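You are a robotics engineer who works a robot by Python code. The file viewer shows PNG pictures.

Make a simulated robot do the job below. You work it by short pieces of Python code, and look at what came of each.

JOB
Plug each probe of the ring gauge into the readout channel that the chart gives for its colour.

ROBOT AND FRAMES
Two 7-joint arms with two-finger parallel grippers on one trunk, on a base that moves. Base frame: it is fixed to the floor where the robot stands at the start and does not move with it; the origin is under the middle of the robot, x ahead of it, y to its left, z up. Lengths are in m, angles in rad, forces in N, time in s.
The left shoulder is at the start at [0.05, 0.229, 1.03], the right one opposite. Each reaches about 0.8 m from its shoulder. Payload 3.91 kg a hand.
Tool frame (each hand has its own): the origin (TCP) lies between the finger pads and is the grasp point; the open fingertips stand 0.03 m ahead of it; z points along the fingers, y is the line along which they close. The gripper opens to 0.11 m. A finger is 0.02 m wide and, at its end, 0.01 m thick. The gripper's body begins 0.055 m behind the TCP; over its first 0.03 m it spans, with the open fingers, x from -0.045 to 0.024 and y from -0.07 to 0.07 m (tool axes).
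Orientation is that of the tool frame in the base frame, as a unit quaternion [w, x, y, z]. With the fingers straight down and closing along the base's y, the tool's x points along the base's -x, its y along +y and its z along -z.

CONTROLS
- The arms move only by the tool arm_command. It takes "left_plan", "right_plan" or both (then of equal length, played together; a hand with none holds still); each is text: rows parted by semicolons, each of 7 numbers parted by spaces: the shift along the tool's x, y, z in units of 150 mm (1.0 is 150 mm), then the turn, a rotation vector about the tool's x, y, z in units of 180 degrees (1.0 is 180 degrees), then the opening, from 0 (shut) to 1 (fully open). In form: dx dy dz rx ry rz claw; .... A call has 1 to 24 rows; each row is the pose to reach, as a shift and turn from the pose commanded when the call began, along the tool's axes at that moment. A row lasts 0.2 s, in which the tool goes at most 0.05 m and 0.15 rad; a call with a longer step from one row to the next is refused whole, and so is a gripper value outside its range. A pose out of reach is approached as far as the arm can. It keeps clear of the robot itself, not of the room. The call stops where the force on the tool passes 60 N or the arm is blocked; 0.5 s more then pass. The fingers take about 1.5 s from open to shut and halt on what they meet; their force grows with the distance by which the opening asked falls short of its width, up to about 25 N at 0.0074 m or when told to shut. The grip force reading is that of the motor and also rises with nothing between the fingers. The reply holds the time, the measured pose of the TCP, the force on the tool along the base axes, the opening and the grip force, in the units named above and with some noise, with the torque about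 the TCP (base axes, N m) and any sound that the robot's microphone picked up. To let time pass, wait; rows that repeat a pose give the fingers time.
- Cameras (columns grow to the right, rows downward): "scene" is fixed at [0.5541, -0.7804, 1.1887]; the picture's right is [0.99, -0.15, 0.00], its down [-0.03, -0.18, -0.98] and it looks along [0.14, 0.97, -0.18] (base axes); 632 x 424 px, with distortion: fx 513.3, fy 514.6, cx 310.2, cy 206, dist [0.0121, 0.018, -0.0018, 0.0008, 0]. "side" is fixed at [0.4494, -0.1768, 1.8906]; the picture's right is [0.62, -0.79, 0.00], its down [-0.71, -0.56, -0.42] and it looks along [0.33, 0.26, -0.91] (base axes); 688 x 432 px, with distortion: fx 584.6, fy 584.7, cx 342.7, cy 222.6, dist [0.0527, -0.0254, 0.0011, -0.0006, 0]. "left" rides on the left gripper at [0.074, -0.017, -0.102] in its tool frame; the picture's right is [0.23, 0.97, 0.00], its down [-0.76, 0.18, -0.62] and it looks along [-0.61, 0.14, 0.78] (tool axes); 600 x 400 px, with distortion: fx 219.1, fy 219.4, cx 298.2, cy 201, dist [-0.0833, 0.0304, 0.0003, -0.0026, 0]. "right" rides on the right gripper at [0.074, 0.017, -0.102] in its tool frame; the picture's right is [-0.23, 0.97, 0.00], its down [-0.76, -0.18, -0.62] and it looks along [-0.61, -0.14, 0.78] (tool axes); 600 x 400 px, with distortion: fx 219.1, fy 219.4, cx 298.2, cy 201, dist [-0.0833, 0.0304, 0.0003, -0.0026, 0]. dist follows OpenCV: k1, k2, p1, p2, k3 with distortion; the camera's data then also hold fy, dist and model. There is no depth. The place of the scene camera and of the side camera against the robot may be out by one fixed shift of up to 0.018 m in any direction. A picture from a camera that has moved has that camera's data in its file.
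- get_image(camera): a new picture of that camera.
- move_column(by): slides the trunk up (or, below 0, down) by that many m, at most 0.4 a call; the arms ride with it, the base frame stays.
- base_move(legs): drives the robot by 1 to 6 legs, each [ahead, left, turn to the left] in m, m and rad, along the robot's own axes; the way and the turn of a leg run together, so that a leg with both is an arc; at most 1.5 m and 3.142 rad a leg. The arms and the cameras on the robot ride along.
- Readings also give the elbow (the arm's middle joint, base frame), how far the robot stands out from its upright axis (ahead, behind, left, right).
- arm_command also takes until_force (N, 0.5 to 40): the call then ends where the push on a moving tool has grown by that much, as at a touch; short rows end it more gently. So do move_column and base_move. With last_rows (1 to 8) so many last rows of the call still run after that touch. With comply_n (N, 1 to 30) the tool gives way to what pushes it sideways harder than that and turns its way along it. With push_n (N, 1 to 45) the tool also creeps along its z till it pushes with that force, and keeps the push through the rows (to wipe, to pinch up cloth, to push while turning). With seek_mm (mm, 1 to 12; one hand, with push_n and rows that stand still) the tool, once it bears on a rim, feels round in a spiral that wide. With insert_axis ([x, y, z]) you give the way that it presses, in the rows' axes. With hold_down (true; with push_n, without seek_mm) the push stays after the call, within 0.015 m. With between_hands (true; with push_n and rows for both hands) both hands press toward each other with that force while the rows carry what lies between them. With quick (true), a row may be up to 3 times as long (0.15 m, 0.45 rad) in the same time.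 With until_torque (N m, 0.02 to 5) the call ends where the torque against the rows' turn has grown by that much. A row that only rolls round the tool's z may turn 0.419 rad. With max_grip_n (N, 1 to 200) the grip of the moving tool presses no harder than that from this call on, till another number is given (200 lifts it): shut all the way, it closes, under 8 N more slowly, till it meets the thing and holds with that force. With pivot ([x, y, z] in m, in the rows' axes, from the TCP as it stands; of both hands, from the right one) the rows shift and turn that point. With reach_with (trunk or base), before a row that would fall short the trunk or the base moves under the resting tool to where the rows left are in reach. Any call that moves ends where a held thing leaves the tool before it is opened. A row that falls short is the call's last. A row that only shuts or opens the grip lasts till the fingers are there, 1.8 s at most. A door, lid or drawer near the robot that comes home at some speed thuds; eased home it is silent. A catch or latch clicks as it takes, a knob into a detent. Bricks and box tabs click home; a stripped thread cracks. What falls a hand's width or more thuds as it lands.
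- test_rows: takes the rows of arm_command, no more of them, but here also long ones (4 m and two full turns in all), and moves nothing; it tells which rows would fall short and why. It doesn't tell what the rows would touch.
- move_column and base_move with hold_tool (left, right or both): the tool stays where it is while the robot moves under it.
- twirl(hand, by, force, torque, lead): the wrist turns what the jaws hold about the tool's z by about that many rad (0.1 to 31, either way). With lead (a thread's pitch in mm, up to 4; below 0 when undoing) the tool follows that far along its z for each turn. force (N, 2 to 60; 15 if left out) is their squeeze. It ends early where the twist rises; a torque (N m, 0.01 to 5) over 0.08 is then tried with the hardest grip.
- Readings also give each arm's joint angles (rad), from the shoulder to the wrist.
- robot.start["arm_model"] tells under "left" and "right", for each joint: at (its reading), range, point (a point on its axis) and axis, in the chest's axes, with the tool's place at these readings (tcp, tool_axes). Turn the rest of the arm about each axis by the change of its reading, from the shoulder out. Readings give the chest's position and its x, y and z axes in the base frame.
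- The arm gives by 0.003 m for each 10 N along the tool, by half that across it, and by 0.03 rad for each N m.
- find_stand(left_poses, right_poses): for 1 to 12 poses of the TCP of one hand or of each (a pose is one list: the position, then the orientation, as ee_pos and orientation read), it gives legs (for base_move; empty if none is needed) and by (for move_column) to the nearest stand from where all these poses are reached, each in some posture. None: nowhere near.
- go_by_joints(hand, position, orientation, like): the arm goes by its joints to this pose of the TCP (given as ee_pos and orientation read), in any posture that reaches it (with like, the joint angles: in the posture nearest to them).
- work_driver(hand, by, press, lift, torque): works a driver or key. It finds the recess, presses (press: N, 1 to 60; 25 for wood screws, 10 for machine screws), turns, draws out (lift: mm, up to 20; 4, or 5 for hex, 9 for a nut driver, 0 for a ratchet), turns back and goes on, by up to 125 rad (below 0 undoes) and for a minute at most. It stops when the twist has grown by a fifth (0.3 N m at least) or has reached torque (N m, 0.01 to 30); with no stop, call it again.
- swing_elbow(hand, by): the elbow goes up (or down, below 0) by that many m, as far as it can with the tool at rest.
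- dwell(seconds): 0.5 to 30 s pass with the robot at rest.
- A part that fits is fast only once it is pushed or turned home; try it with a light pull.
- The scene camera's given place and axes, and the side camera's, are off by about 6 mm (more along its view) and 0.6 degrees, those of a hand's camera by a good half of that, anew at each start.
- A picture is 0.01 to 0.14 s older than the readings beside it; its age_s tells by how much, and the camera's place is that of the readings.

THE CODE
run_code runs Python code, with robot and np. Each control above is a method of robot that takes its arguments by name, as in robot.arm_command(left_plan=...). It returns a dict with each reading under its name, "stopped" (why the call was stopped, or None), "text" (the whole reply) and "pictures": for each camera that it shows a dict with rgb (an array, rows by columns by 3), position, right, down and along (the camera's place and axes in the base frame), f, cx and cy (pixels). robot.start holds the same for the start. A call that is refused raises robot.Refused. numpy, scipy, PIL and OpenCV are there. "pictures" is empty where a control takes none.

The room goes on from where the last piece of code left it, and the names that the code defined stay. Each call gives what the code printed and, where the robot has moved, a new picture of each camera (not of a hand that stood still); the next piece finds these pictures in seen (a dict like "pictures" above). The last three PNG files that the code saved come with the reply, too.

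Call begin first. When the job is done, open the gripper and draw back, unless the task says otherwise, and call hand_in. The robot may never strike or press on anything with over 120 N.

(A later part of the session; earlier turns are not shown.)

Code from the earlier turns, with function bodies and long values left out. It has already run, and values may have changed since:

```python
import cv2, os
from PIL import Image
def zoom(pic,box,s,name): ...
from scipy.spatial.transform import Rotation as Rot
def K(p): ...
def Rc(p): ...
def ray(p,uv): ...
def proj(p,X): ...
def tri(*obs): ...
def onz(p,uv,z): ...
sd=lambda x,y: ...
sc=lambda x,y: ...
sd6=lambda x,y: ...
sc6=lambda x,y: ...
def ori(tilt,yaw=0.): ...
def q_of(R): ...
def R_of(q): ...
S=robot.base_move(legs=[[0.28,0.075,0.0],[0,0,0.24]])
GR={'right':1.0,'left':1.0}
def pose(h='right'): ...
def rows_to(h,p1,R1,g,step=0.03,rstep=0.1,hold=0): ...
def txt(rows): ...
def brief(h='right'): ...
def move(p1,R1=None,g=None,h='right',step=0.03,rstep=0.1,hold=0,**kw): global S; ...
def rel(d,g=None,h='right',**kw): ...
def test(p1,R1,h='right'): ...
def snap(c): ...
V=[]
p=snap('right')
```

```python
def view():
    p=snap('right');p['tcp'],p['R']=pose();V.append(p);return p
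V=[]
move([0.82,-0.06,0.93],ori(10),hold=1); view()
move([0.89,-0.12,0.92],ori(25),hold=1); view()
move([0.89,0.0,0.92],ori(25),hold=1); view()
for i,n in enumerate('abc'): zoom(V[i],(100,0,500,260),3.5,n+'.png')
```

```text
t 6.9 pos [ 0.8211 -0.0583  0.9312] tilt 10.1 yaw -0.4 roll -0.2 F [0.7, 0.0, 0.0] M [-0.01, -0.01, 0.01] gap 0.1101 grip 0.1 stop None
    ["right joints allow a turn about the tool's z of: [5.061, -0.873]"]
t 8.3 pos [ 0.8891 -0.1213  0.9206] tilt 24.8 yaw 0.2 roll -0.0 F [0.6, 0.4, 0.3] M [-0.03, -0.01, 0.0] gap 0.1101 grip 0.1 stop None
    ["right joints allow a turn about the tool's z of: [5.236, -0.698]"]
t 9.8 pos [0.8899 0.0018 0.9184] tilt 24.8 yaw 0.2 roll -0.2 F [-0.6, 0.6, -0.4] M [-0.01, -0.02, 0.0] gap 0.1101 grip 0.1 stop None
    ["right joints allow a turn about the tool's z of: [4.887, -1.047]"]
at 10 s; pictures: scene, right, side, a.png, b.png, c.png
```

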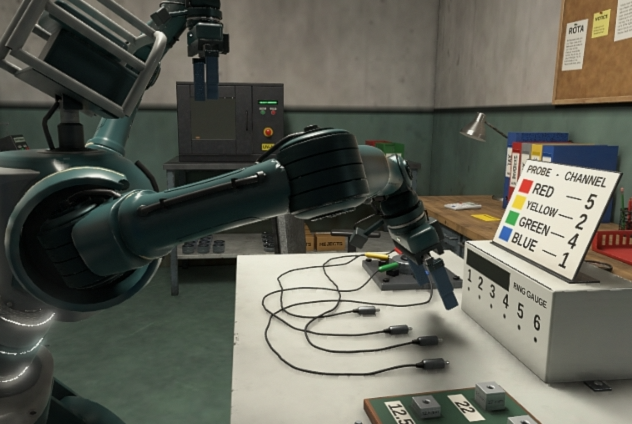

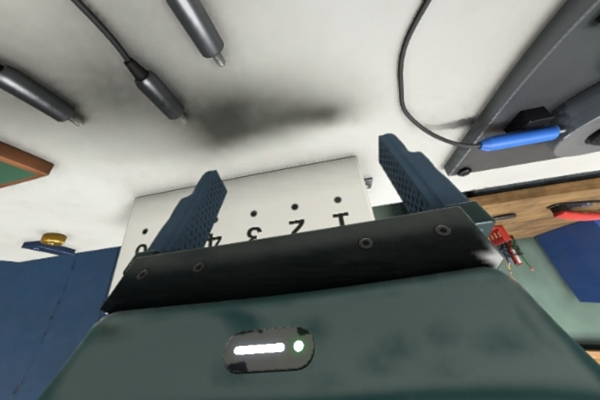

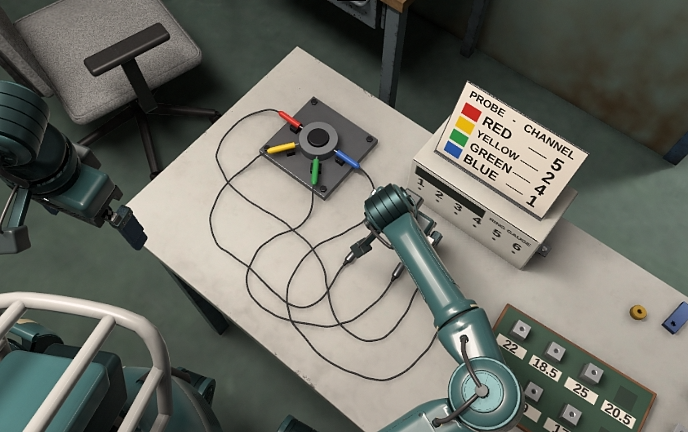

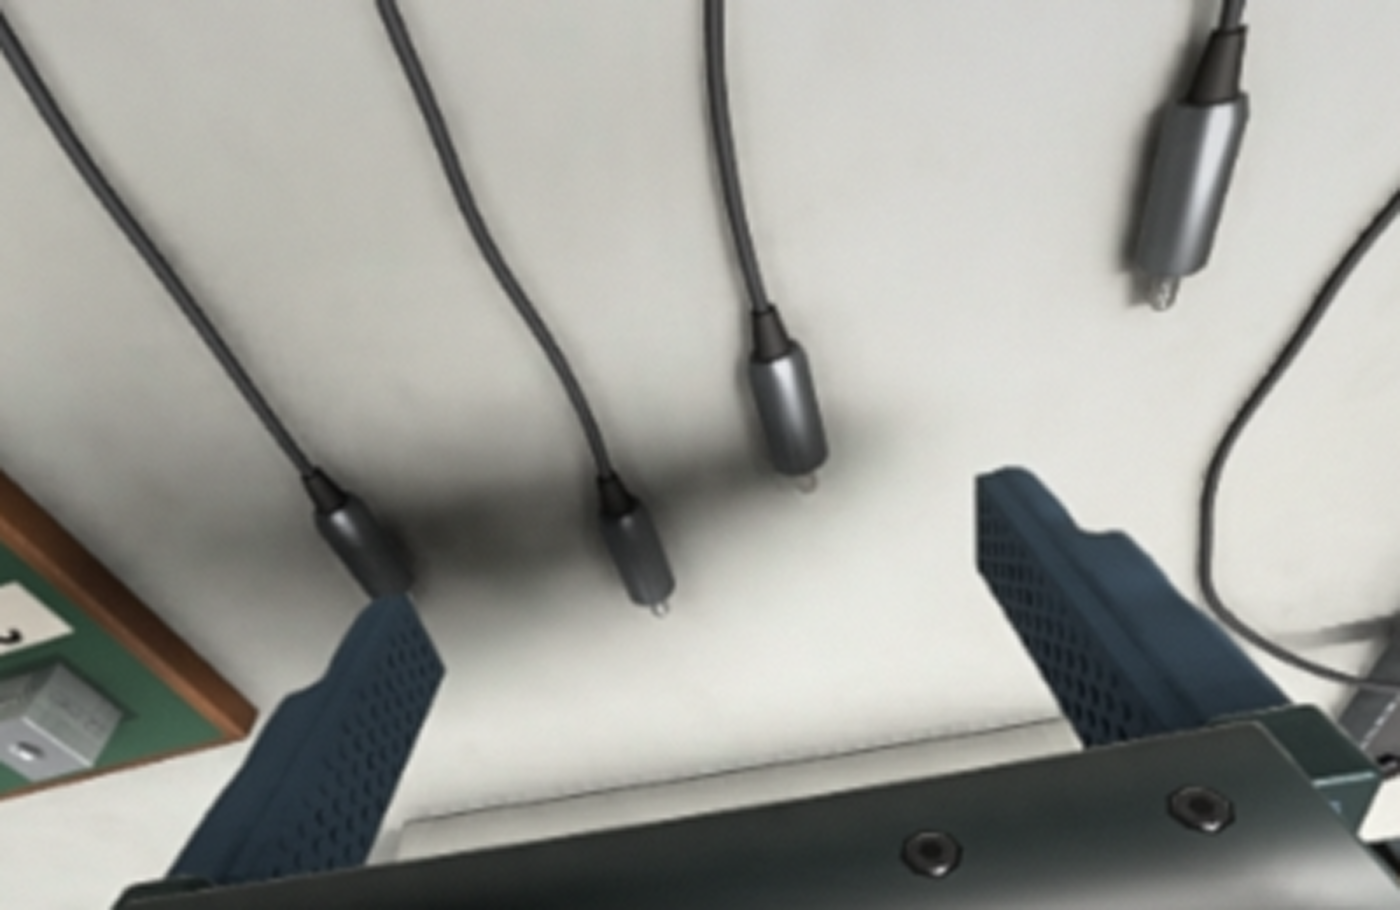

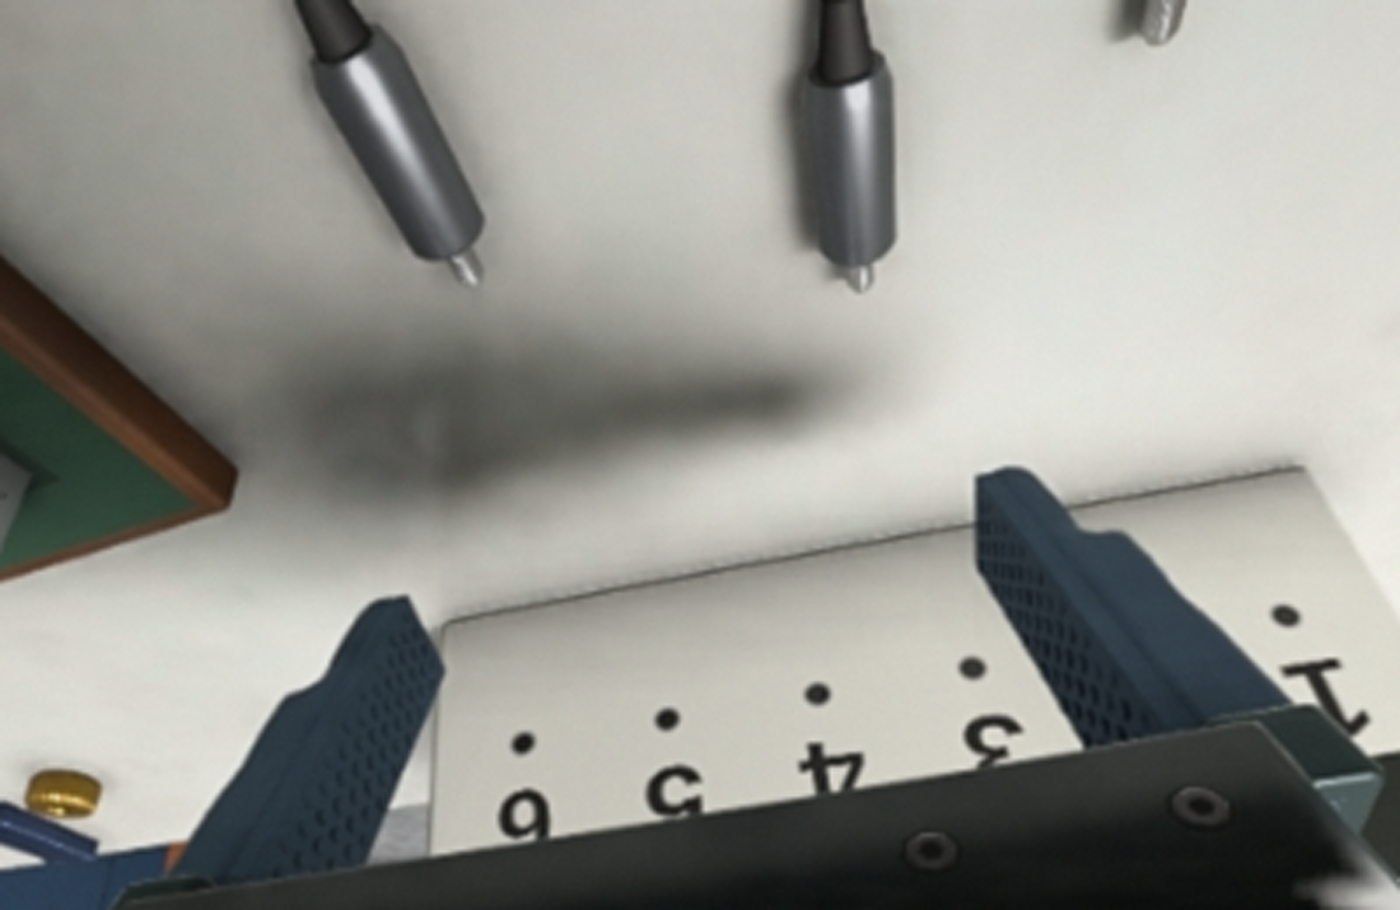

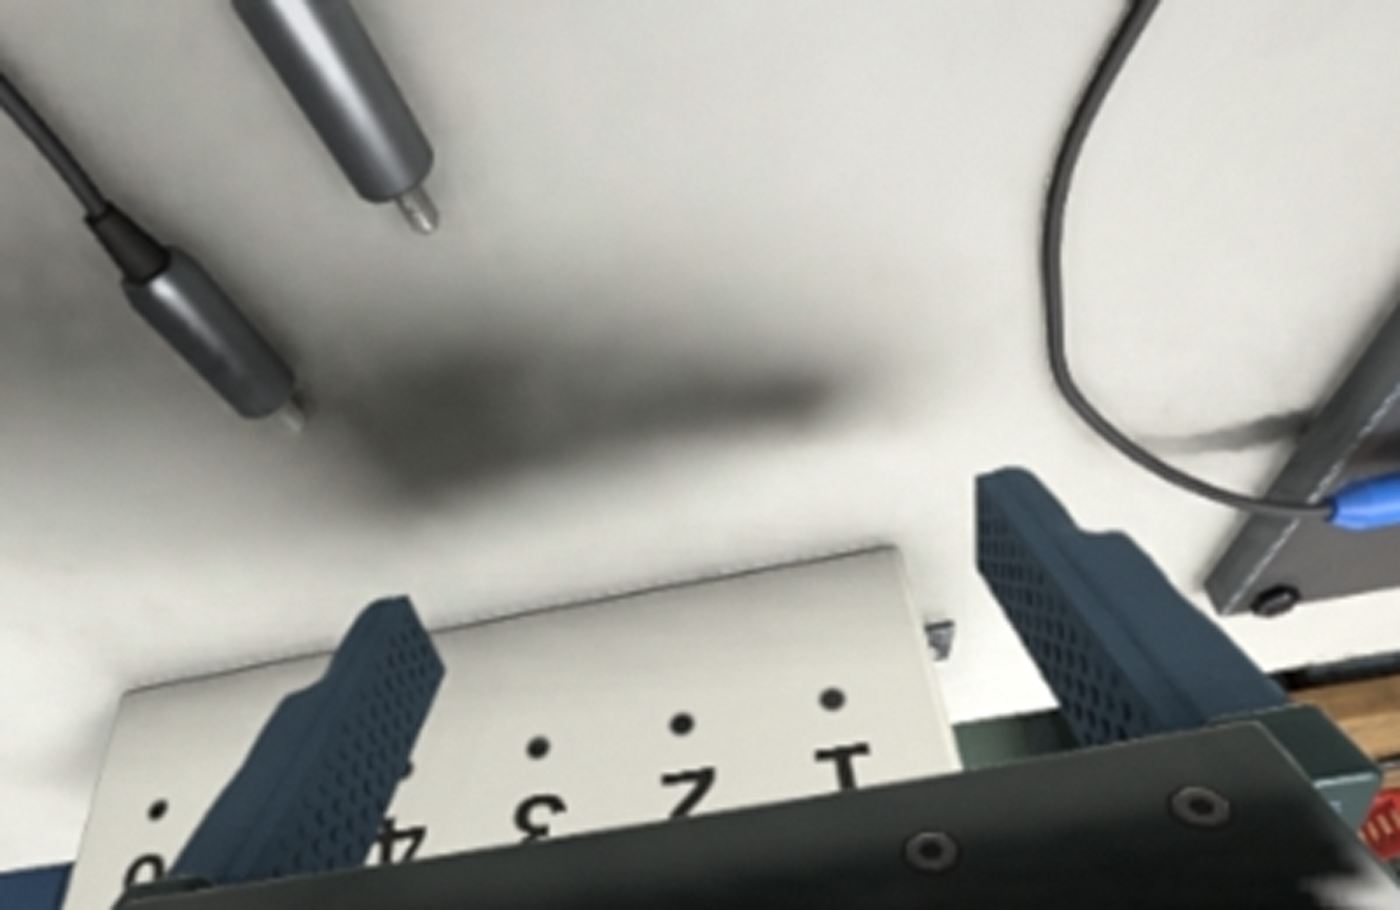

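```python
def brief(h='right'):
    p,R=pose(h)
    print('t',S['clock'],'pos',p,'tilt %.1f yaw %.1f roll %.1f'%(np.degrees(np.arctan2(np.hypot(R[0,2],R[1,2]),-R[2,2])),np.degrees(np.arctan2(-R[0,1],R[1,1])),np.degrees(np.arcsin(R[2,1]))),'F',S[h+'_contact_force'],'M',S[h+'_moment'],'gap',S[h+'_finger_gap'],'grip',S[h+'_grip_force'],'stop',S['stopped'])
    extra=[l for l in S['text'].split('\n') if not any(l.startswith(k) for k in ('clock','left_','right_','trunk','robot x','stands','chest','right joints allow','left joints allow'))]
    if extra: print('   ',extra)
for p_,t_,y_ in [([0.90,-0.06,0.95],38,0),([0.885,-0.06,0.92],30,25),([0.885,-0.06,0.92],30,-25),([0.92,-0.06,0.905],25,0),([0.85,-0.06,1.0],45,0),([0.82,-0.03,0.91],25,0)]:
    move(p_,ori(t_,y_),hold=2); view()
def mosaic(ps,name,box=(0,0,600,260),cols=2,s=1.3):
    x0,y0,x1,y1=box
    ims=[cv2.resize(np.ascontiguousarray(p['rgb'][y0:y1,x0:x1]),None,fx=s,fy=s,interpolation=cv2.INTER_CUBIC) for p in ps]
    while len(ims)%cols: ims.append(ims[0]*0)
    Image.fromarray(np.vstack([np.hstack(ims[i:i+cols]) for i in range(0,len(ims),cols)])).save(name)
mosaic(V[3:],'a.png')
```

```text
t 11.0 pos [ 0.8991 -0.0616  0.9505] tilt 38.3 yaw 0.1 roll 0.2 F [-0.5, 0.9, -0.1] M [-0.04, 0.01, 0.03] gap 0.1101 grip 0.1 stop None
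t 12.4 pos [ 0.8861 -0.0602  0.9198] tilt 30.3 yaw 24.9 roll -0.0 F [0.0, 0.0, 0.2] M [0.0, 0.01, -0.02] gap 0.1101 grip 0.0 stop None
t 14.7 pos [ 0.8856 -0.0597  0.9207] tilt 29.8 yaw -25.1 roll 0.1 F [-0.3, -0.5, 0.2] M [0.0, 0.0, 0.0] gap 0.1101 grip 0.1 stop None
t 16.2 pos [ 0.9201 -0.0595  0.9039] tilt 25.1 yaw 0.1 roll -0.4 F [0.4, 0.1, -0.6] M [0.0, 0.0, 0.03] gap 0.1101 grip 0.0 stop None
t 17.6 pos [ 0.8485 -0.0599  0.9992] tilt 45.0 yaw -0.0 roll 0.3 F [0.9, 0.1, 0.0] M [0.02, 0.02, 0.01] gap 0.1101 grip 0.1 stop None
t 18.9 pos [ 0.8222 -0.0302  0.9119] tilt 24.7 yaw -0.0 roll -0.1 F [-0.2, 0.4, -0.8] M [-0.02, 0.0, 0.0] gap 0.1101 grip 0.1 stop None
at 19 s; pictures: scene, right, side, a.png
```

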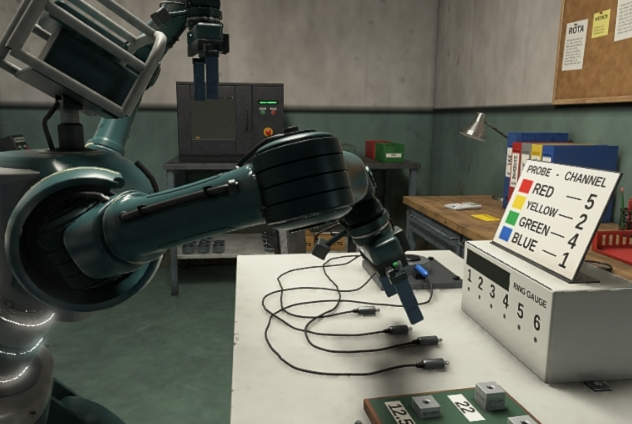

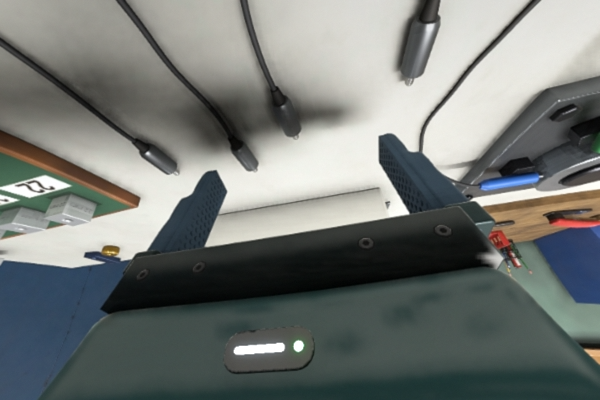

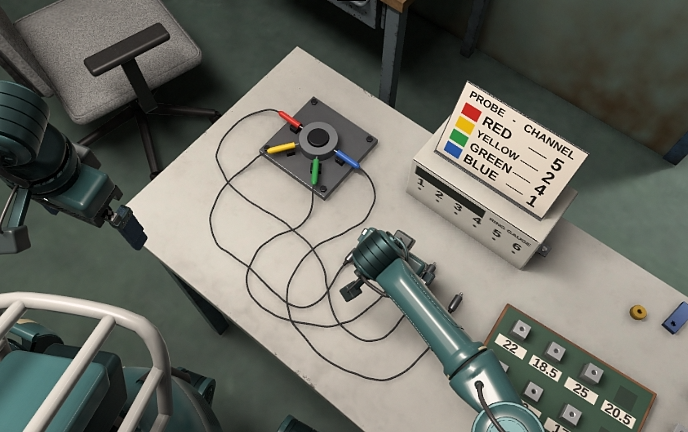

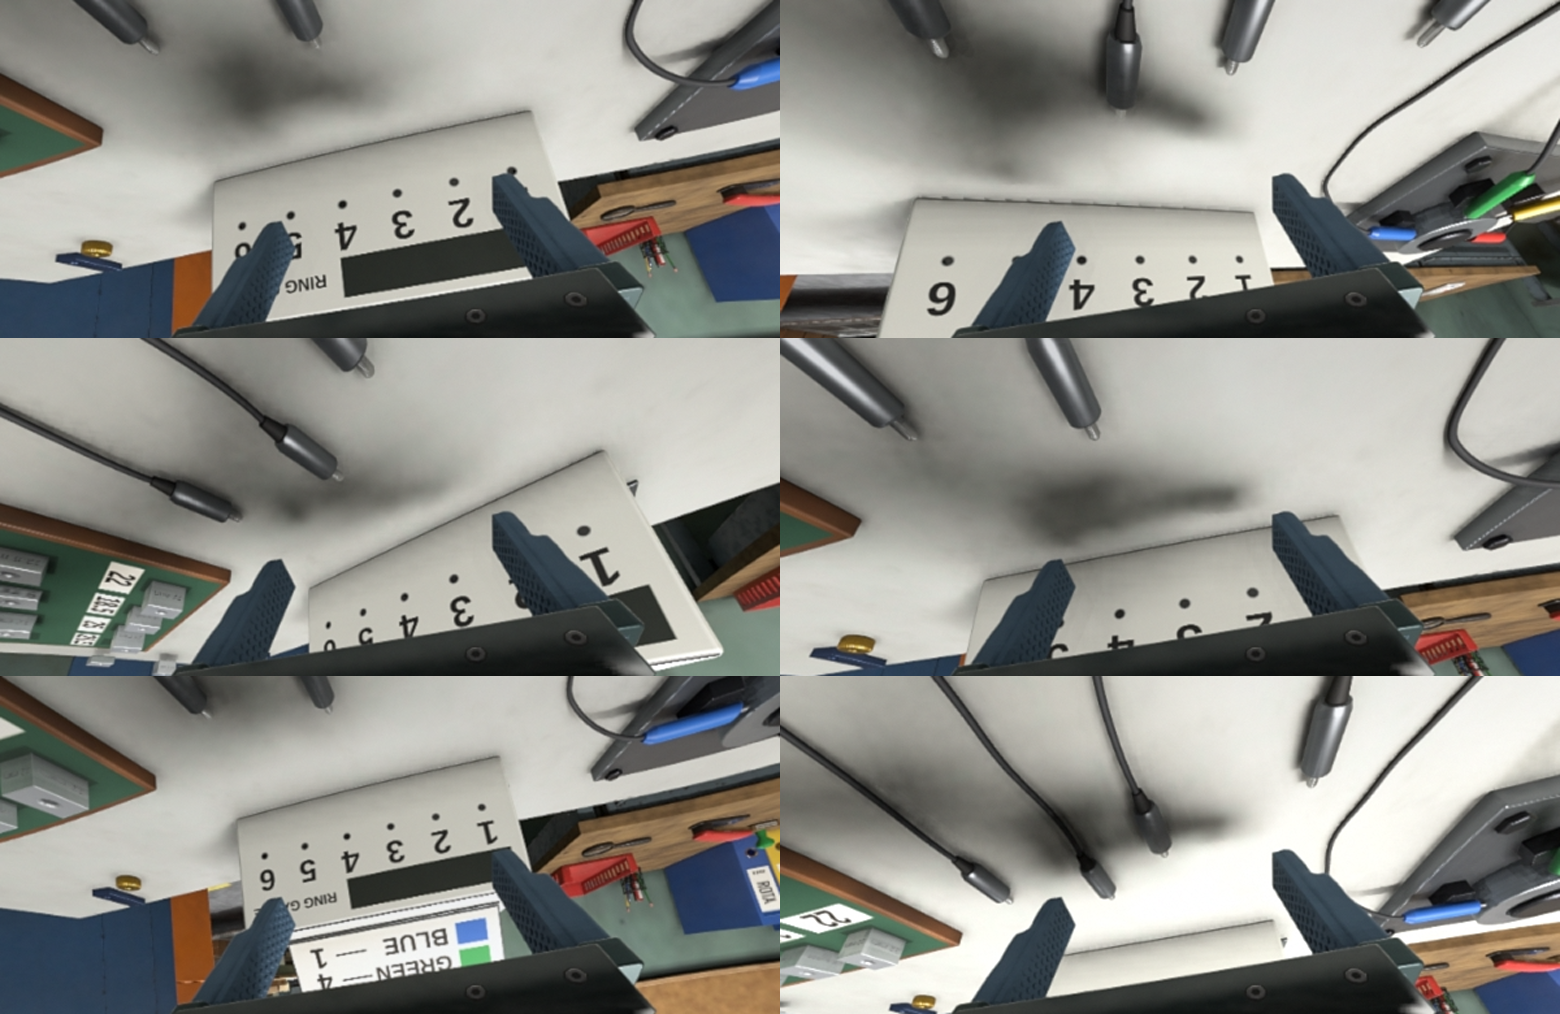

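```python
from scipy.optimize import least_squares
def blob(p,uv,r=6):
    g=p['rgb'].astype(float).mean(2)
    u,v=uv
    for it in range(4):
        x0,y0=int(round(u))-r,int(round(v))-r
        w=g[y0:y0+2*r+1,x0:x0+2*r+1]
        bg=np.percentile(w,75);m=np.clip(bg-w-0.25*(bg-w.min()),0,None)
        yy,xx=np.mgrid[y0:y0+2*r+1,x0:x0+2*r+1]
        m=m*(np.hypot(xx-u,yy-v)<r)
        u,v=(m*xx).sum()/m.sum(),(m*yy).sum()/m.sum()
    return np.array([u,v])
z35=lambda x,y:((x+.5)/3.5-.5+100,(y+.5)/3.5-.5)
mz=lambda x,y:(((x%780)+.5)/1.3-.5,((y%338)+.5)/1.3-.5)
obs=[]
for vi,f,d in [(1,z35,{6:(523,743),5:(667,719),4:(817,693),3:(972,667),1:(1286,615)}),
   (2,z35,{6:(157,809),3:(538,747),2:(682,723),1:(832,699)}),
   (3,mz,{6:(242,226),5:(291,215),4:(343,204),3:(397,193),2:(454,182)}),
   (4,mz,{6:(948,261),4:(1081,260),3:(1140,260),2:(1192,260),1:(1239,260)}),
   (5,mz,{6:(328,625),5:(363,612),4:(404,597),3:(454,579),1:(584,531)}),
   (6,mz,{4:(1120,613),3:(1185,603),2:(1253,592)}),
   (7,mz,{6:(264,856),5:(305,846),4:(347,836),3:(391,827),2:(436,817),1:(481,807)})]:
    for k,xy in d.items():
        b=blob(V[vi],f(*xy),5); obs.append((vi,k,b))
        if np.linalg.norm(b-f(*xy))>1: print('far',vi,k,b,f(*xy))
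for k in range(1,7):
    X,e=tri(*[(V[vi],b) for vi,kk,b in obs if kk==k]);print(k,X,np.array(e)*1000)
for p in V: print(p['R'].T@(p['position']-p['tcp']), p['R'].T@p['along'])
```

```text
1 [0.9714 0.0251 0.8872] [0.555  0.3683 0.2768 0.5808 1.2197]
2 [ 0.9699 -0.0175  0.8873] [0.5818 0.6012 0.5867 0.6404 0.7968]
3 [ 0.9687 -0.0593  0.8873] [0.6738 0.2163 0.8206 0.3793 0.7088 0.6894 0.7896]
4 [ 0.967  -0.1013  0.8876] [0.6537 0.8608 0.3633 0.8193 0.7048 0.5891]
5 [ 0.9661 -0.1433  0.8873] [0.8566 0.8253 0.5036 0.3986]
6 [ 0.9643 -0.1849  0.8876] [0.7296 0.178  0.8592 0.2224 0.4853 0.3559]
[ 0.0741  0.0146 -0.102 ] [-0.6073 -0.1387  0.7823]
[ 0.0743  0.0169 -0.1016] [-0.6081 -0.1426  0.7809]
[ 0.0745  0.0161 -0.1025] [-0.6082 -0.1414  0.7811]
[ 0.075   0.0162 -0.1024] [-0.606  -0.1446  0.7822]
[ 0.0748  0.0167 -0.101 ] [-0.6085 -0.141   0.781 ]
[ 0.074   0.0166 -0.1017] [-0.6057 -0.143   0.7826]
[ 0.0741  0.0156 -0.1017] [-0.6074 -0.1432  0.7813]
[ 0.0747  0.0152 -0.1018] [-0.6092 -0.1408  0.7804]
[ 0.0758  0.0176 -0.1009] [-0.6084 -0.1418  0.7808]
at 19 s; pictures: none, as the robot has not moved
```

```python
def corr(p,m):
    q=dict(p);Rcam=Rc(p);Rn=Rcam@Rot.from_rotvec(m[:3]).as_matrix()
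    q['position']=np.array(p['position'])+Rcam@m[3:6];q['right'],q['down'],q['along']=Rn.T
    return q
def socks(s): 
    u=np.array([np.sin(s[3]),-np.cos(s[3]),0]);return {k:s[:3]+u*s[4]*(k-1) for k in range(1,7)}
def res(x):
    m=x[:6];SK=socks(x[6:11]);r=[]
    dv=x[11:].reshape(-1,6)
    C=[corr(corr(p,m),d) for p,d in zip(V,dv)]
    for vi,k,b in obs: r+=list((proj(C[vi],SK[k])[0]-b)/0.25)
    r+=list(m[:3]/0.006)+list(m[3:]/0.003)+list((dv[:,:3]/0.0015).ravel())+list((dv[:,3:]/0.0004).ravel())
    return np.array(r)
x0=np.r_[np.zeros(6),0.971,0.025,0.887,-0.03,0.042,np.zeros(6*len(V))]
o=least_squares(res,x0);cov=np.linalg.inv(o.jac.T@o.jac)
print(o.x[:11],np.sqrt(np.diag(cov))[:11],o.cost,len(obs))
MC=o.x[:6];SK=socks(o.x[6:11]);print(SK)
# nominal camera in tool frame
tp=np.mean([p['R'].T@(p['position']-p['tcp']) for p in V],0);tR=Rot.from_matrix([p['R'].T@Rc(p) for p in V]).mean().as_matrix()
CT=dict(V[0]);CT['position']=np.array([0.074,0.017,-0.102]);CT['right'],CT['down'],CT['along']=tR.T
print(tp,tR.T)
for name,c in [('nom',CT),('fit',corr(CT,MC))]:
    for uv,y in [((977,477),.055),((977,568),.055),((408,596),-.055),((445,670),-.055)]:
        o_,d=ray(c,z35(*uv));print(name,o_+d*(y-o_[1])/d[1])
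```

```text
[ 0.0013  0.0036 -0.0004  0.0003  0.001   0.0009  0.9712  0.0253  0.8882
 -0.0267  0.0419] [0.003  0.0035 0.0019 0.0009 0.0015 0.0011 0.0011 0.001  0.0018 0.0046
 0.0002] 7.300720770036907 33
{1: array([0.9712, 0.0253, 0.8882]), 2: array([ 0.9701, -0.0166,  0.8882]), 3: array([ 0.9689, -0.0584,  0.8882]), 4: array([ 0.9678, -0.1003,  0.8882]), 5: array([ 0.9667, -0.1421,  0.8882]), 6: array([ 0.9656, -0.184 ,  0.8882])}
[ 0.0746  0.0162 -0.1017] [[-0.2279  0.9737 -0.0004]
 [-0.7608 -0.1783 -0.624 ]
 [-0.6077 -0.1419  0.7814]]
nom [0.0107 0.055  0.0306]
nom [-0.0089  0.055   0.0315]
nom [ 0.0127 -0.055   0.0275]
nom [-0.0052 -0.055   0.0267]
fit [0.0104 0.055  0.0289]
fit [-0.0088  0.055   0.0296]
fit [ 0.0108 -0.055   0.0287]
fit [-0.0072 -0.055   0.028 ]
at 19 s; pictures: none, as the robot has not moved
```

```python
CV=[corr(p,MC) for p in V]
print('Ctip',tri((CV[0],z35(660,613)),(CV[1],z35(861,288)),(CV[2],z35(296,427)),(CV[5],mz(339,477)),(CV[6],mz(1095,436))))
print('Btip',tri((CV[0],z35(808,489)),(CV[1],z35(1157,38)),(CV[2],z35(427,228)),(CV[4],mz(1231,71))))
print('Dtip',tri((CV[1],z35(472,283)),(CV[5],mz(239,517)),(CV[6],mz(912,437)),(CV[8],mz(1010,901))))
print('Atip',tri((CV[0],z35(1161,305)),(CV[4],mz(1422,43)),(CV[8],mz(1312,784))))
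print('Cboot',tri((CV[0],z35(610,480)),(CV[2],z35(98,214)),(CV[5],mz(265,420)),(CV[4],mz(1128,8))))
print('Dboot',tri((CV[0],z35(313,474)),(CV[5],mz(154,484)),(CV[8],mz(955,857))))
print('box BL',tri((CV[1],z35(1304,467)),(CV[2],z35(895,547)),(CV[3],mz(531,111)),(CV[5],mz(603,451))))
print('box BR',tri((CV[1],z35(443,623)),(CV[2],z35(122,692)),(CV[3],mz(215,181)),(CV[4],mz(915,198))))
zoom(V[8],(120,0,460,200),4,'a.png')
```

```text
Ctip (array([ 0.8801, -0.0791,  0.8454]), [0.0015159948708515785, 0.0012319354920667623, 0.0008123615484854133, 0.0009043020793520677, 5.607867163178295e-05])
Btip (array([ 0.8484, -0.0308,  0.8455]), [0.0012458395585052528, 0.0008297024698344963, 0.0006061470991913018, 0.001188137187432997])
Dtip (array([ 0.8602, -0.1514,  0.8432]), [0.0015666206773516185, 0.0008581645689708007, 0.0011192839370547324, 0.0011032437706218045])
Atip (array([0.8189, 0.0546, 0.8446]), [0.0012114347182555021, 0.0006070378813304174, 0.0009666975475241742])
Cboot (array([ 0.8322, -0.0799,  0.8454]), [0.0015734120622017123, 0.0005681164613090863, 0.0009842592843858104, 0.0008150510556116804])
Dboot (array([ 0.8137, -0.1564,  0.8403]), [0.0004644526948025278, 0.001951243279090011, 0.002151067035517361])
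box BL (array([0.9747, 0.0538, 0.84  ]), [0.00026229160489917784, 0.0004035782148435945, 0.00026175974192896393, 0.0003622931701663147])
box BR (array([ 0.9662, -0.2112,  0.8404]), [0.0007646008084849844, 0.0001731489940436486, 0.0004714461090360717, 0.0003111661934239208])
at 19 s; pictures: a.png
```

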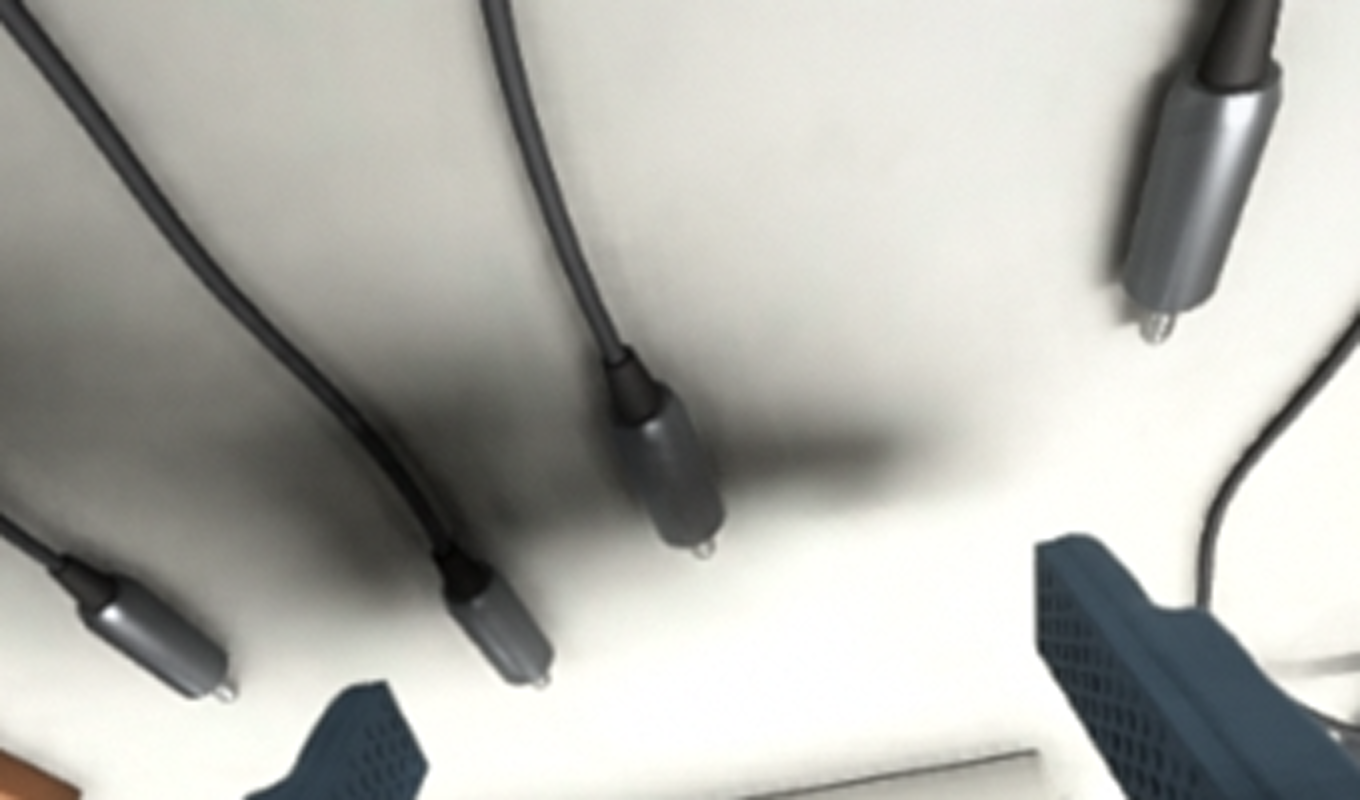

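```python
TILT=20
def goto(p1,R1,g=None,tol=0.0007,**kw):
    move(p1,R1,g,hold=1,**kw)
move([0.846,-0.0795,0.93],ori(TILT,1),0.32,hold=3)
move([0.846,-0.0795,0.895],ori(TILT,1),hold=1)
p=view();c=corr(p,MC)
def draw(c,name,box,s,lines=(),pts=()):
    x0,y0,x1,y1=box
    im=cv2.resize(np.ascontiguousarray(c['rgb'][y0:y1,x0:x1]),None,fx=s,fy=s,interpolation=cv2.INTER_CUBIC)
    f=lambda X:((proj(c,X)-[x0,y0]+.5)*s-.5)
    for l in lines: cv2.polylines(im,[np.round(f(l)*16).astype(np.int32)],False,(255,0,0),1,cv2.LINE_AA,4)
    for q in pts: cv2.drawMarker(im,tuple(int(round(v)) for v in f(q)[0]),(0,255,0),cv2.MARKER_CROSS,12,1)
    Image.fromarray(im).save(name)
def plugmodel(tip,a,rb=0.007,Lp=0.0085,Lb=0.031,Lt=0.049):
    a=np.array(a,float);a/=np.linalg.norm(a);e1=np.cross([0,0,1],a);e1/=np.linalg.norm(e1);e2=np.cross(a,e1)
    th=np.linspace(0,2*np.pi,33)[:,None]
    ring=lambda s,r: np.array(tip)-a*s+r*(np.cos(th)*e1+np.sin(th)*e2)
    return [ring(0.001,0.002),ring(Lp,rb),ring(Lp+Lb,rb),ring(Lt,0.003)]
draw(c,'a.png',(200,70,400,230),6,plugmodel([0.8805,-0.0791,0.846],[1,0.017,0]))
draw(CV[1],'b.png',(280,0,400,100),9,plugmodel([0.8805,-0.0791,0.846],[1,0.017,0]))
```

```text
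t 20.0 pos [ 0.8439 -0.079   0.9286] tilt 20.3 yaw 1.1 roll 0.2 F [0.6, 0.2, -0.4] M [-0.04, -0.01, -0.02] gap 0.0347 grip 0.0 stop None
t 20.9 pos [ 0.8463 -0.08    0.8959] tilt 19.7 yaw 1.1 roll -0.3 F [1.0, 0.2, 0.3] M [0.0, -0.06, 0.02] gap 0.0347 grip 0.1 stop None
at 21 s; pictures: scene, right, side, a.png, b.png
```

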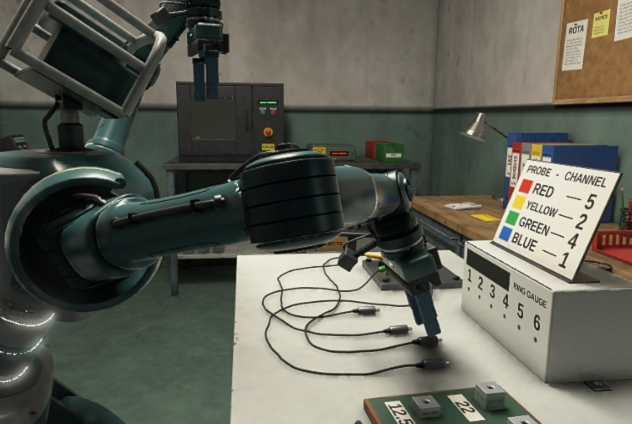

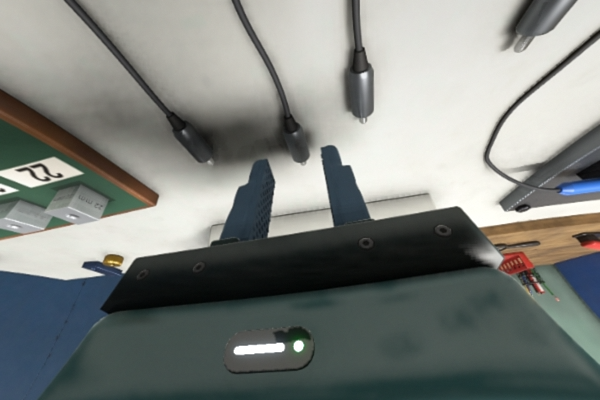

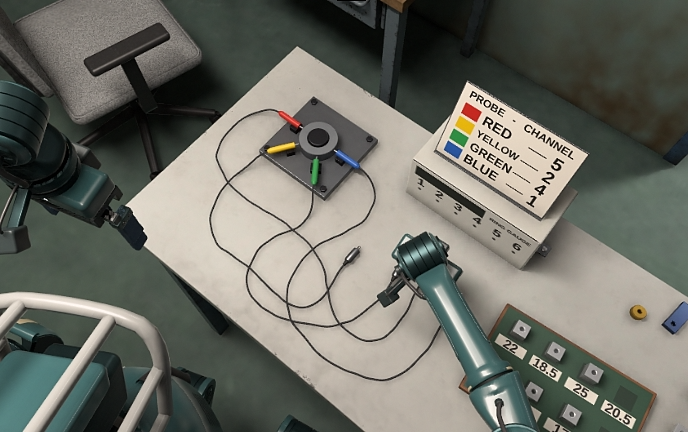

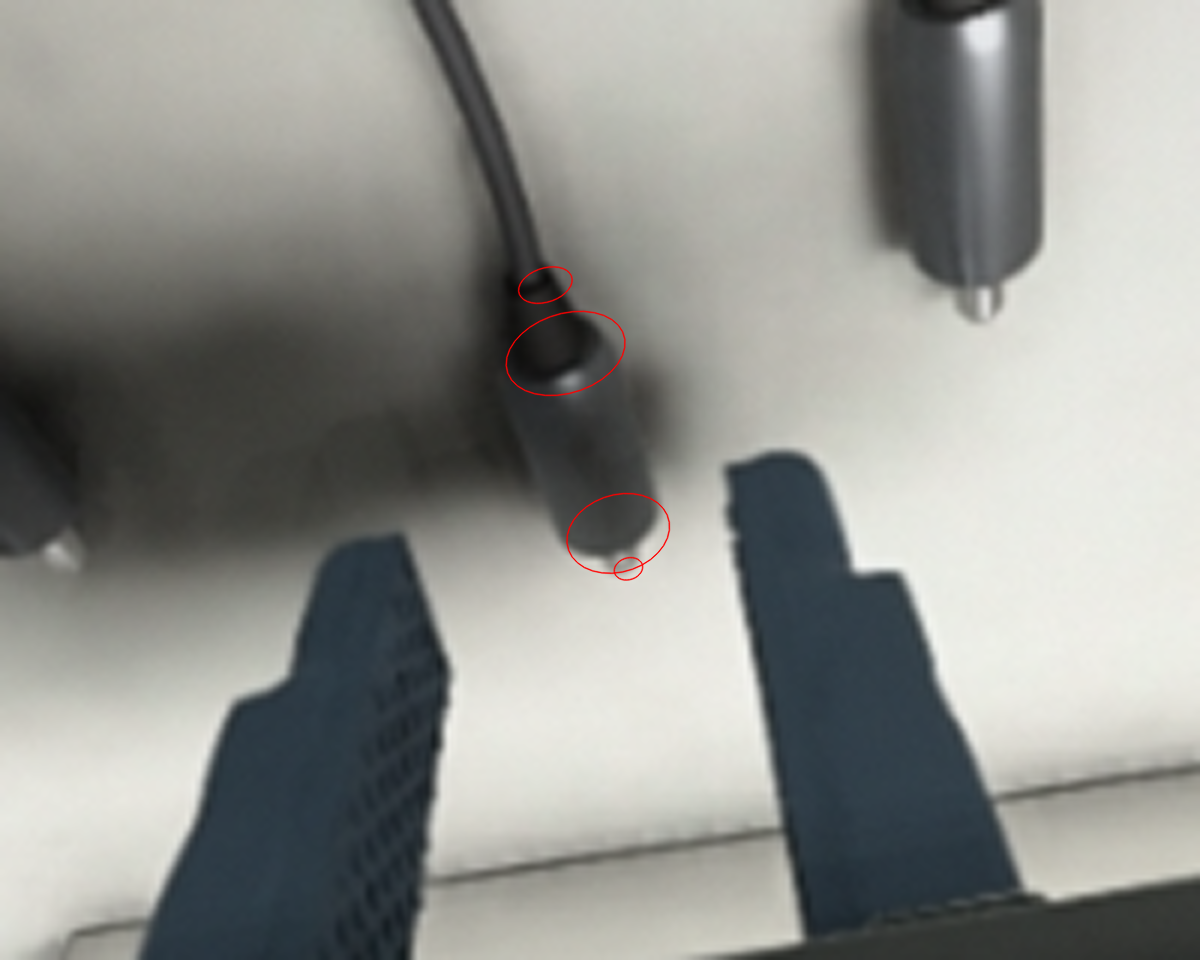

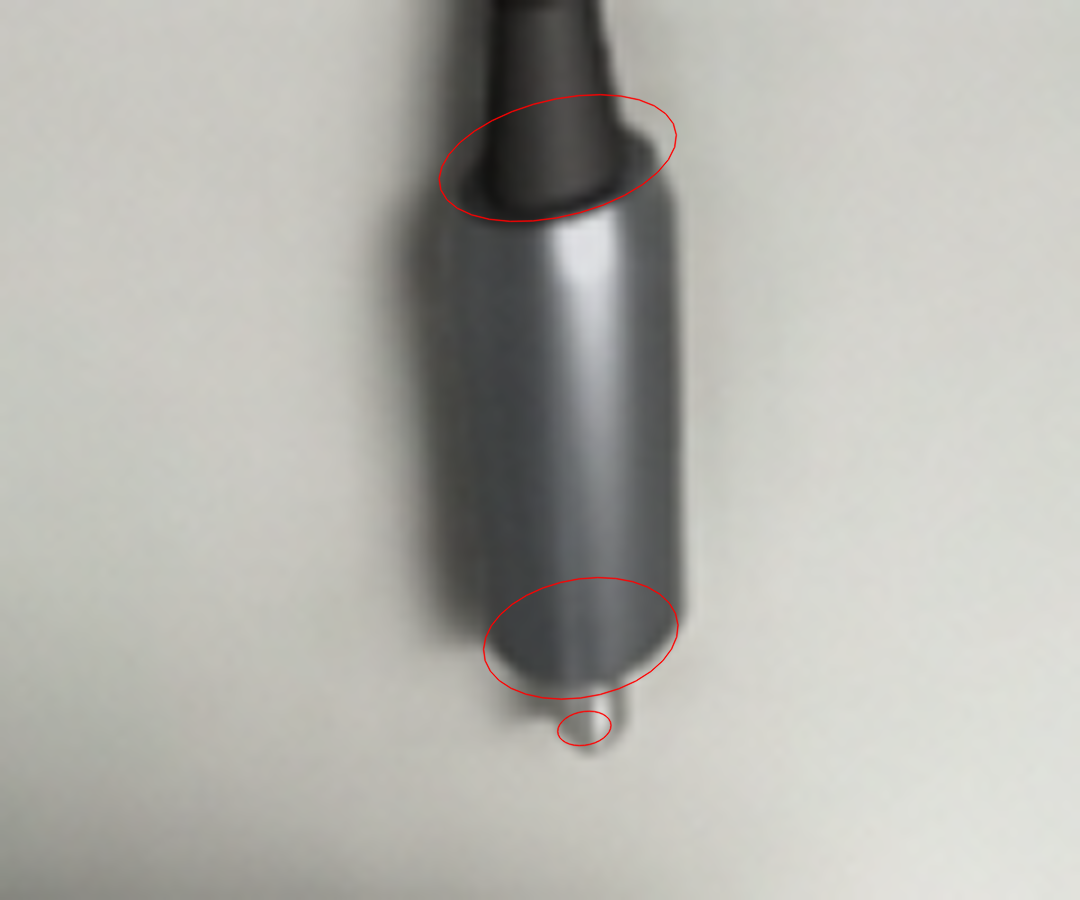

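```python
move([0.8445,-0.0795,0.878],ori(TILT,1),hold=1)
move([0.8445,-0.0795,0.865],ori(TILT,1),step=0.001,until_force=3)
S=robot.dwell(seconds=0.5);brief()
print(S['right_elbow'],S['right_joint angles'],S['chest position'])
```

```text
t 21.7 pos [ 0.8438 -0.0796  0.8776] tilt 20.4 yaw 0.6 roll -0.1 F [0.3, -0.5, 0.2] M [0.04, 0.0, 0.02] gap 0.0347 grip 0.0 stop None
t 24.2 pos [ 0.8455 -0.08    0.8717] tilt 19.8 yaw 1.0 roll 0.2 F [-0.1, -0.4, -0.1] M [0.0, -0.02, -0.02] gap 0.0347 grip 0.1 stop stopped in row 10 (right hand): the force on the tool changed by as much as was asked; the commanded pose now lies on the row's line, as far along as the tool got
    ["stopped in row 10 (right hand): the force on the tool changed by as much as was asked; the commanded pose now lies on the row's line, as far along as the tool got"]
t 24.7 pos [ 0.8455 -0.08    0.8717] tilt 19.8 yaw 1.0 roll 0.2 F [0.6, 0.5, 0.6] M [-0.02, 0.02, 0.03] gap 0.0347 grip 0.1 stop None
[0.6195, -0.3286, 1.1004] [1.988, 0.965, -2.039, 1.855, -1.693, 1.229, -2.018] [0.2836, 0.0746, 1.0304]
at 25 s; pictures: scene, right, side
```

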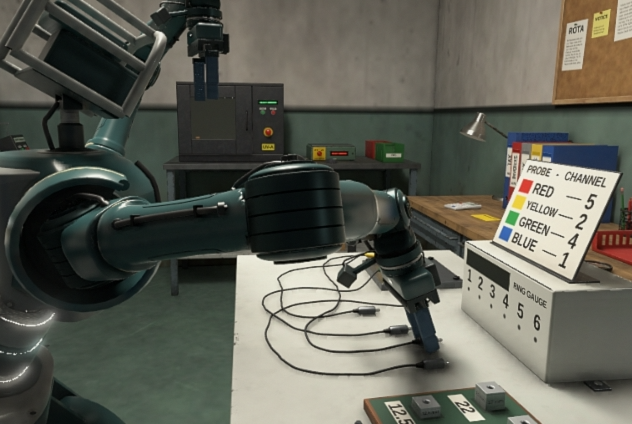

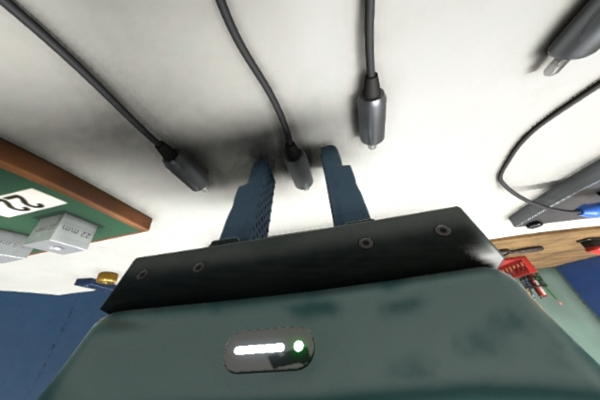

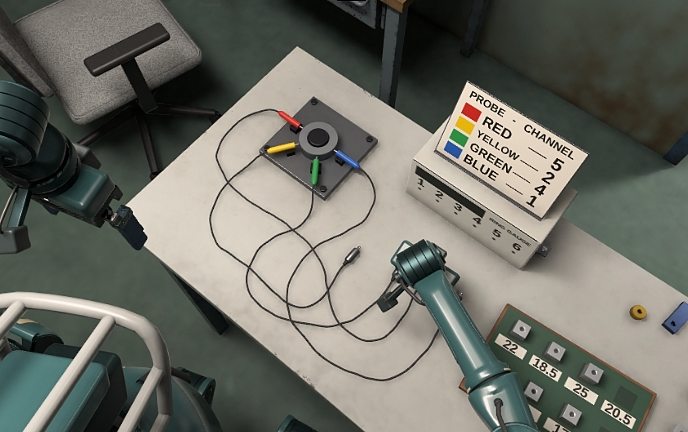

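```python
def grip(g,h='right',n=1,**kw):
    global S
    GR[h]=g
    S=robot.arm_command(**{h+'_plan':txt([[0,0,0,0,0,0,g]]*n)},**kw);brief(h)
def shift(d,h='right',n=None,hold=0,step=0.02,**kw):
    # shift relative to the commanded pose, base axes
    global S
    p,R=pose(h);dl=R.T@np.array(d,float)
    n=n or int(max(1,np.ceil(np.linalg.norm(d)/step)))
    rows=[list(dl*i/n/0.15)+[0,0,0,GR[h]] for i in range(1,n+1)];rows+=[rows[-1]]*hold
    S=robot.arm_command(**{h+'_plan':txt(rows)},**kw);brief(h)
grip(0.17)
grip(0.0,n=2)
p=view();c=corr(p,MC)
draw(c,'a.png',(240,110,360,230),8,plugmodel([0.8805,-0.0791,0.846],[1,0.017,0],Lp=0.01,Lb=0.03))
```

```text
t 25.2 pos [ 0.8455 -0.08    0.8718] tilt 19.8 yaw 1.0 roll 0.2 F [0.3, 0.1, 0.5] M [0.0, 0.01, -0.02] gap 0.0185 grip 0.1 stop None
t 26.1 pos [ 0.8455 -0.08    0.8718] tilt 19.9 yaw 1.0 roll 0.2 F [0.8, -0.6, 0.1] M [0.02, 0.01, 0.02] gap 0.0128 grip 25.1 stop None
at 26 s; pictures: scene, right, side, a.png
```

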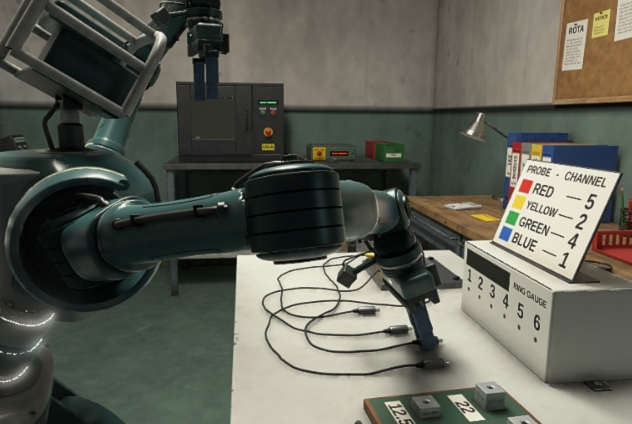

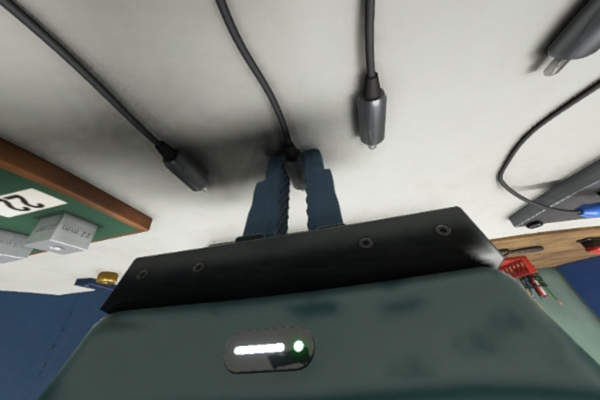

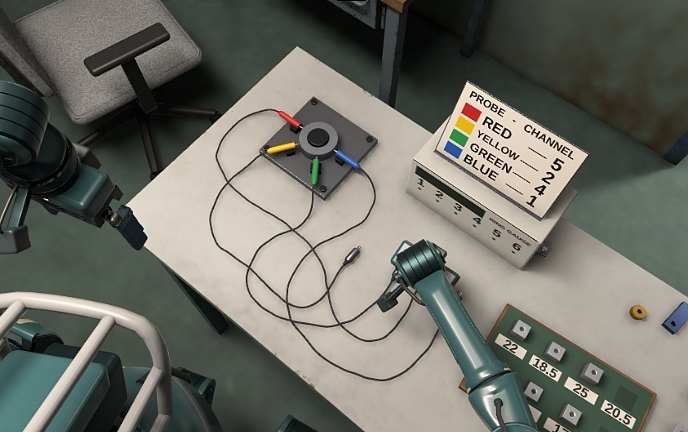

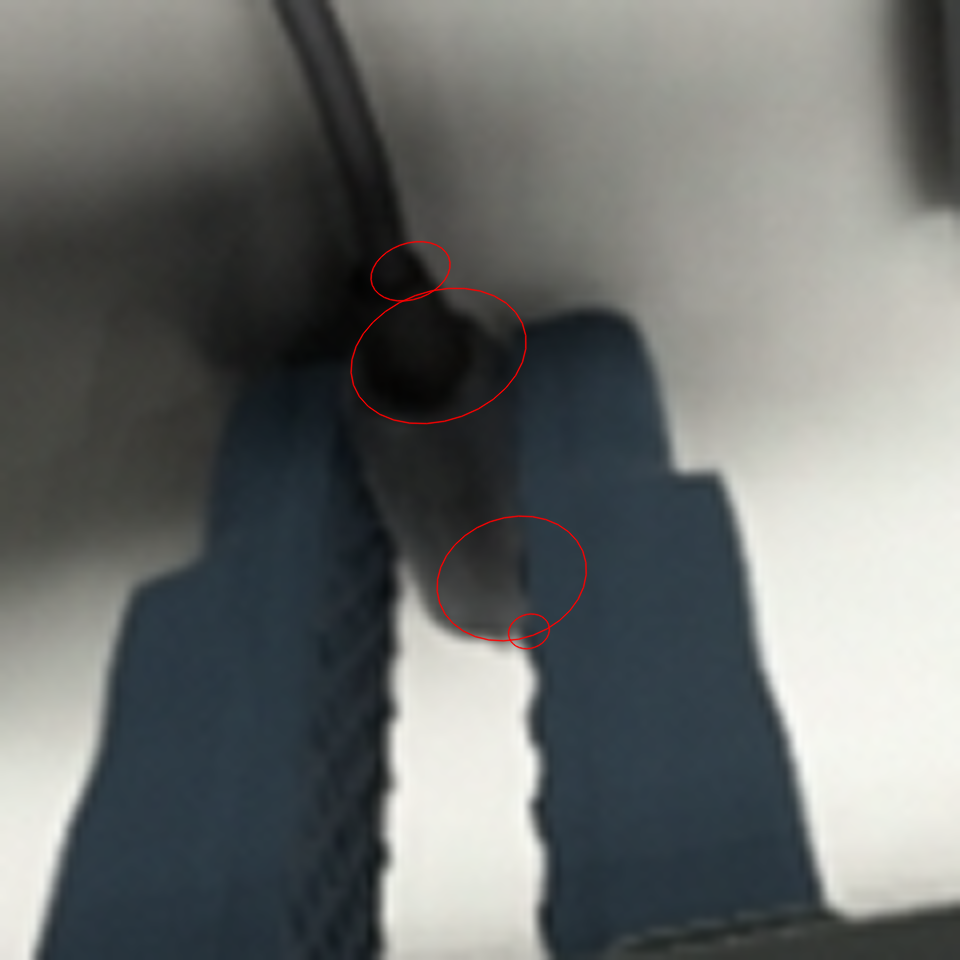

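```python
p0,R0=pose()
TIP=R0.T@(np.array([0.8805,-0.0791,0.846])-p0);TIP[1]=0
AX=R0.T@np.array([np.cos(np.radians(1)),np.sin(np.radians(1)),0]);AX[1]=0;AX/=np.linalg.norm(AX)
print(TIP,AX)
YAWB=-1.7
NB=np.array([np.cos(np.radians(YAWB)),np.sin(np.radians(YAWB)),0])
RI=ori(TILT,YAWB)
def tcp_for(k,back): return SK[k]-NB*back-RI@TIP
shift([0,0,0.042],step=0.01,hold=1)
move(tcp_for(5,0.02),RI,step=0.01,hold=2)
p=view();c=corr(p,MC);pp,RR=pose()
print('tip',pp+RR@TIP)
draw(c,'a.png',(240,110,360,230),8,plugmodel(pp+RR@TIP,RR@AX,Lp=0.01,Lb=0.03),list(SK.values()))
sp=snap('scene');zoom(sp,(450,270,560,360),10,'b.png')
```

```text
[-0.0241  0.      0.0362] [-0.9401  0.      0.3408]
t 27.4 pos [ 0.8447 -0.0797  0.9159] tilt 19.8 yaw 1.1 roll 0.2 F [-1.1, 0.2, -0.3] M [0.03, 0.0, 0.0] gap 0.0128 grip 24.7 stop None
t 30.0 pos [ 0.911  -0.14    0.9124] tilt 20.2 yaw -1.9 roll 0.2 F [0.1, 0.0, -0.3] M [0.0, -0.02, 0.0] gap 0.0128 grip 24.6 stop None
tip [ 0.9461 -0.1411  0.8867]
at 30 s; pictures: scene, right, side, a.png, b.png
```

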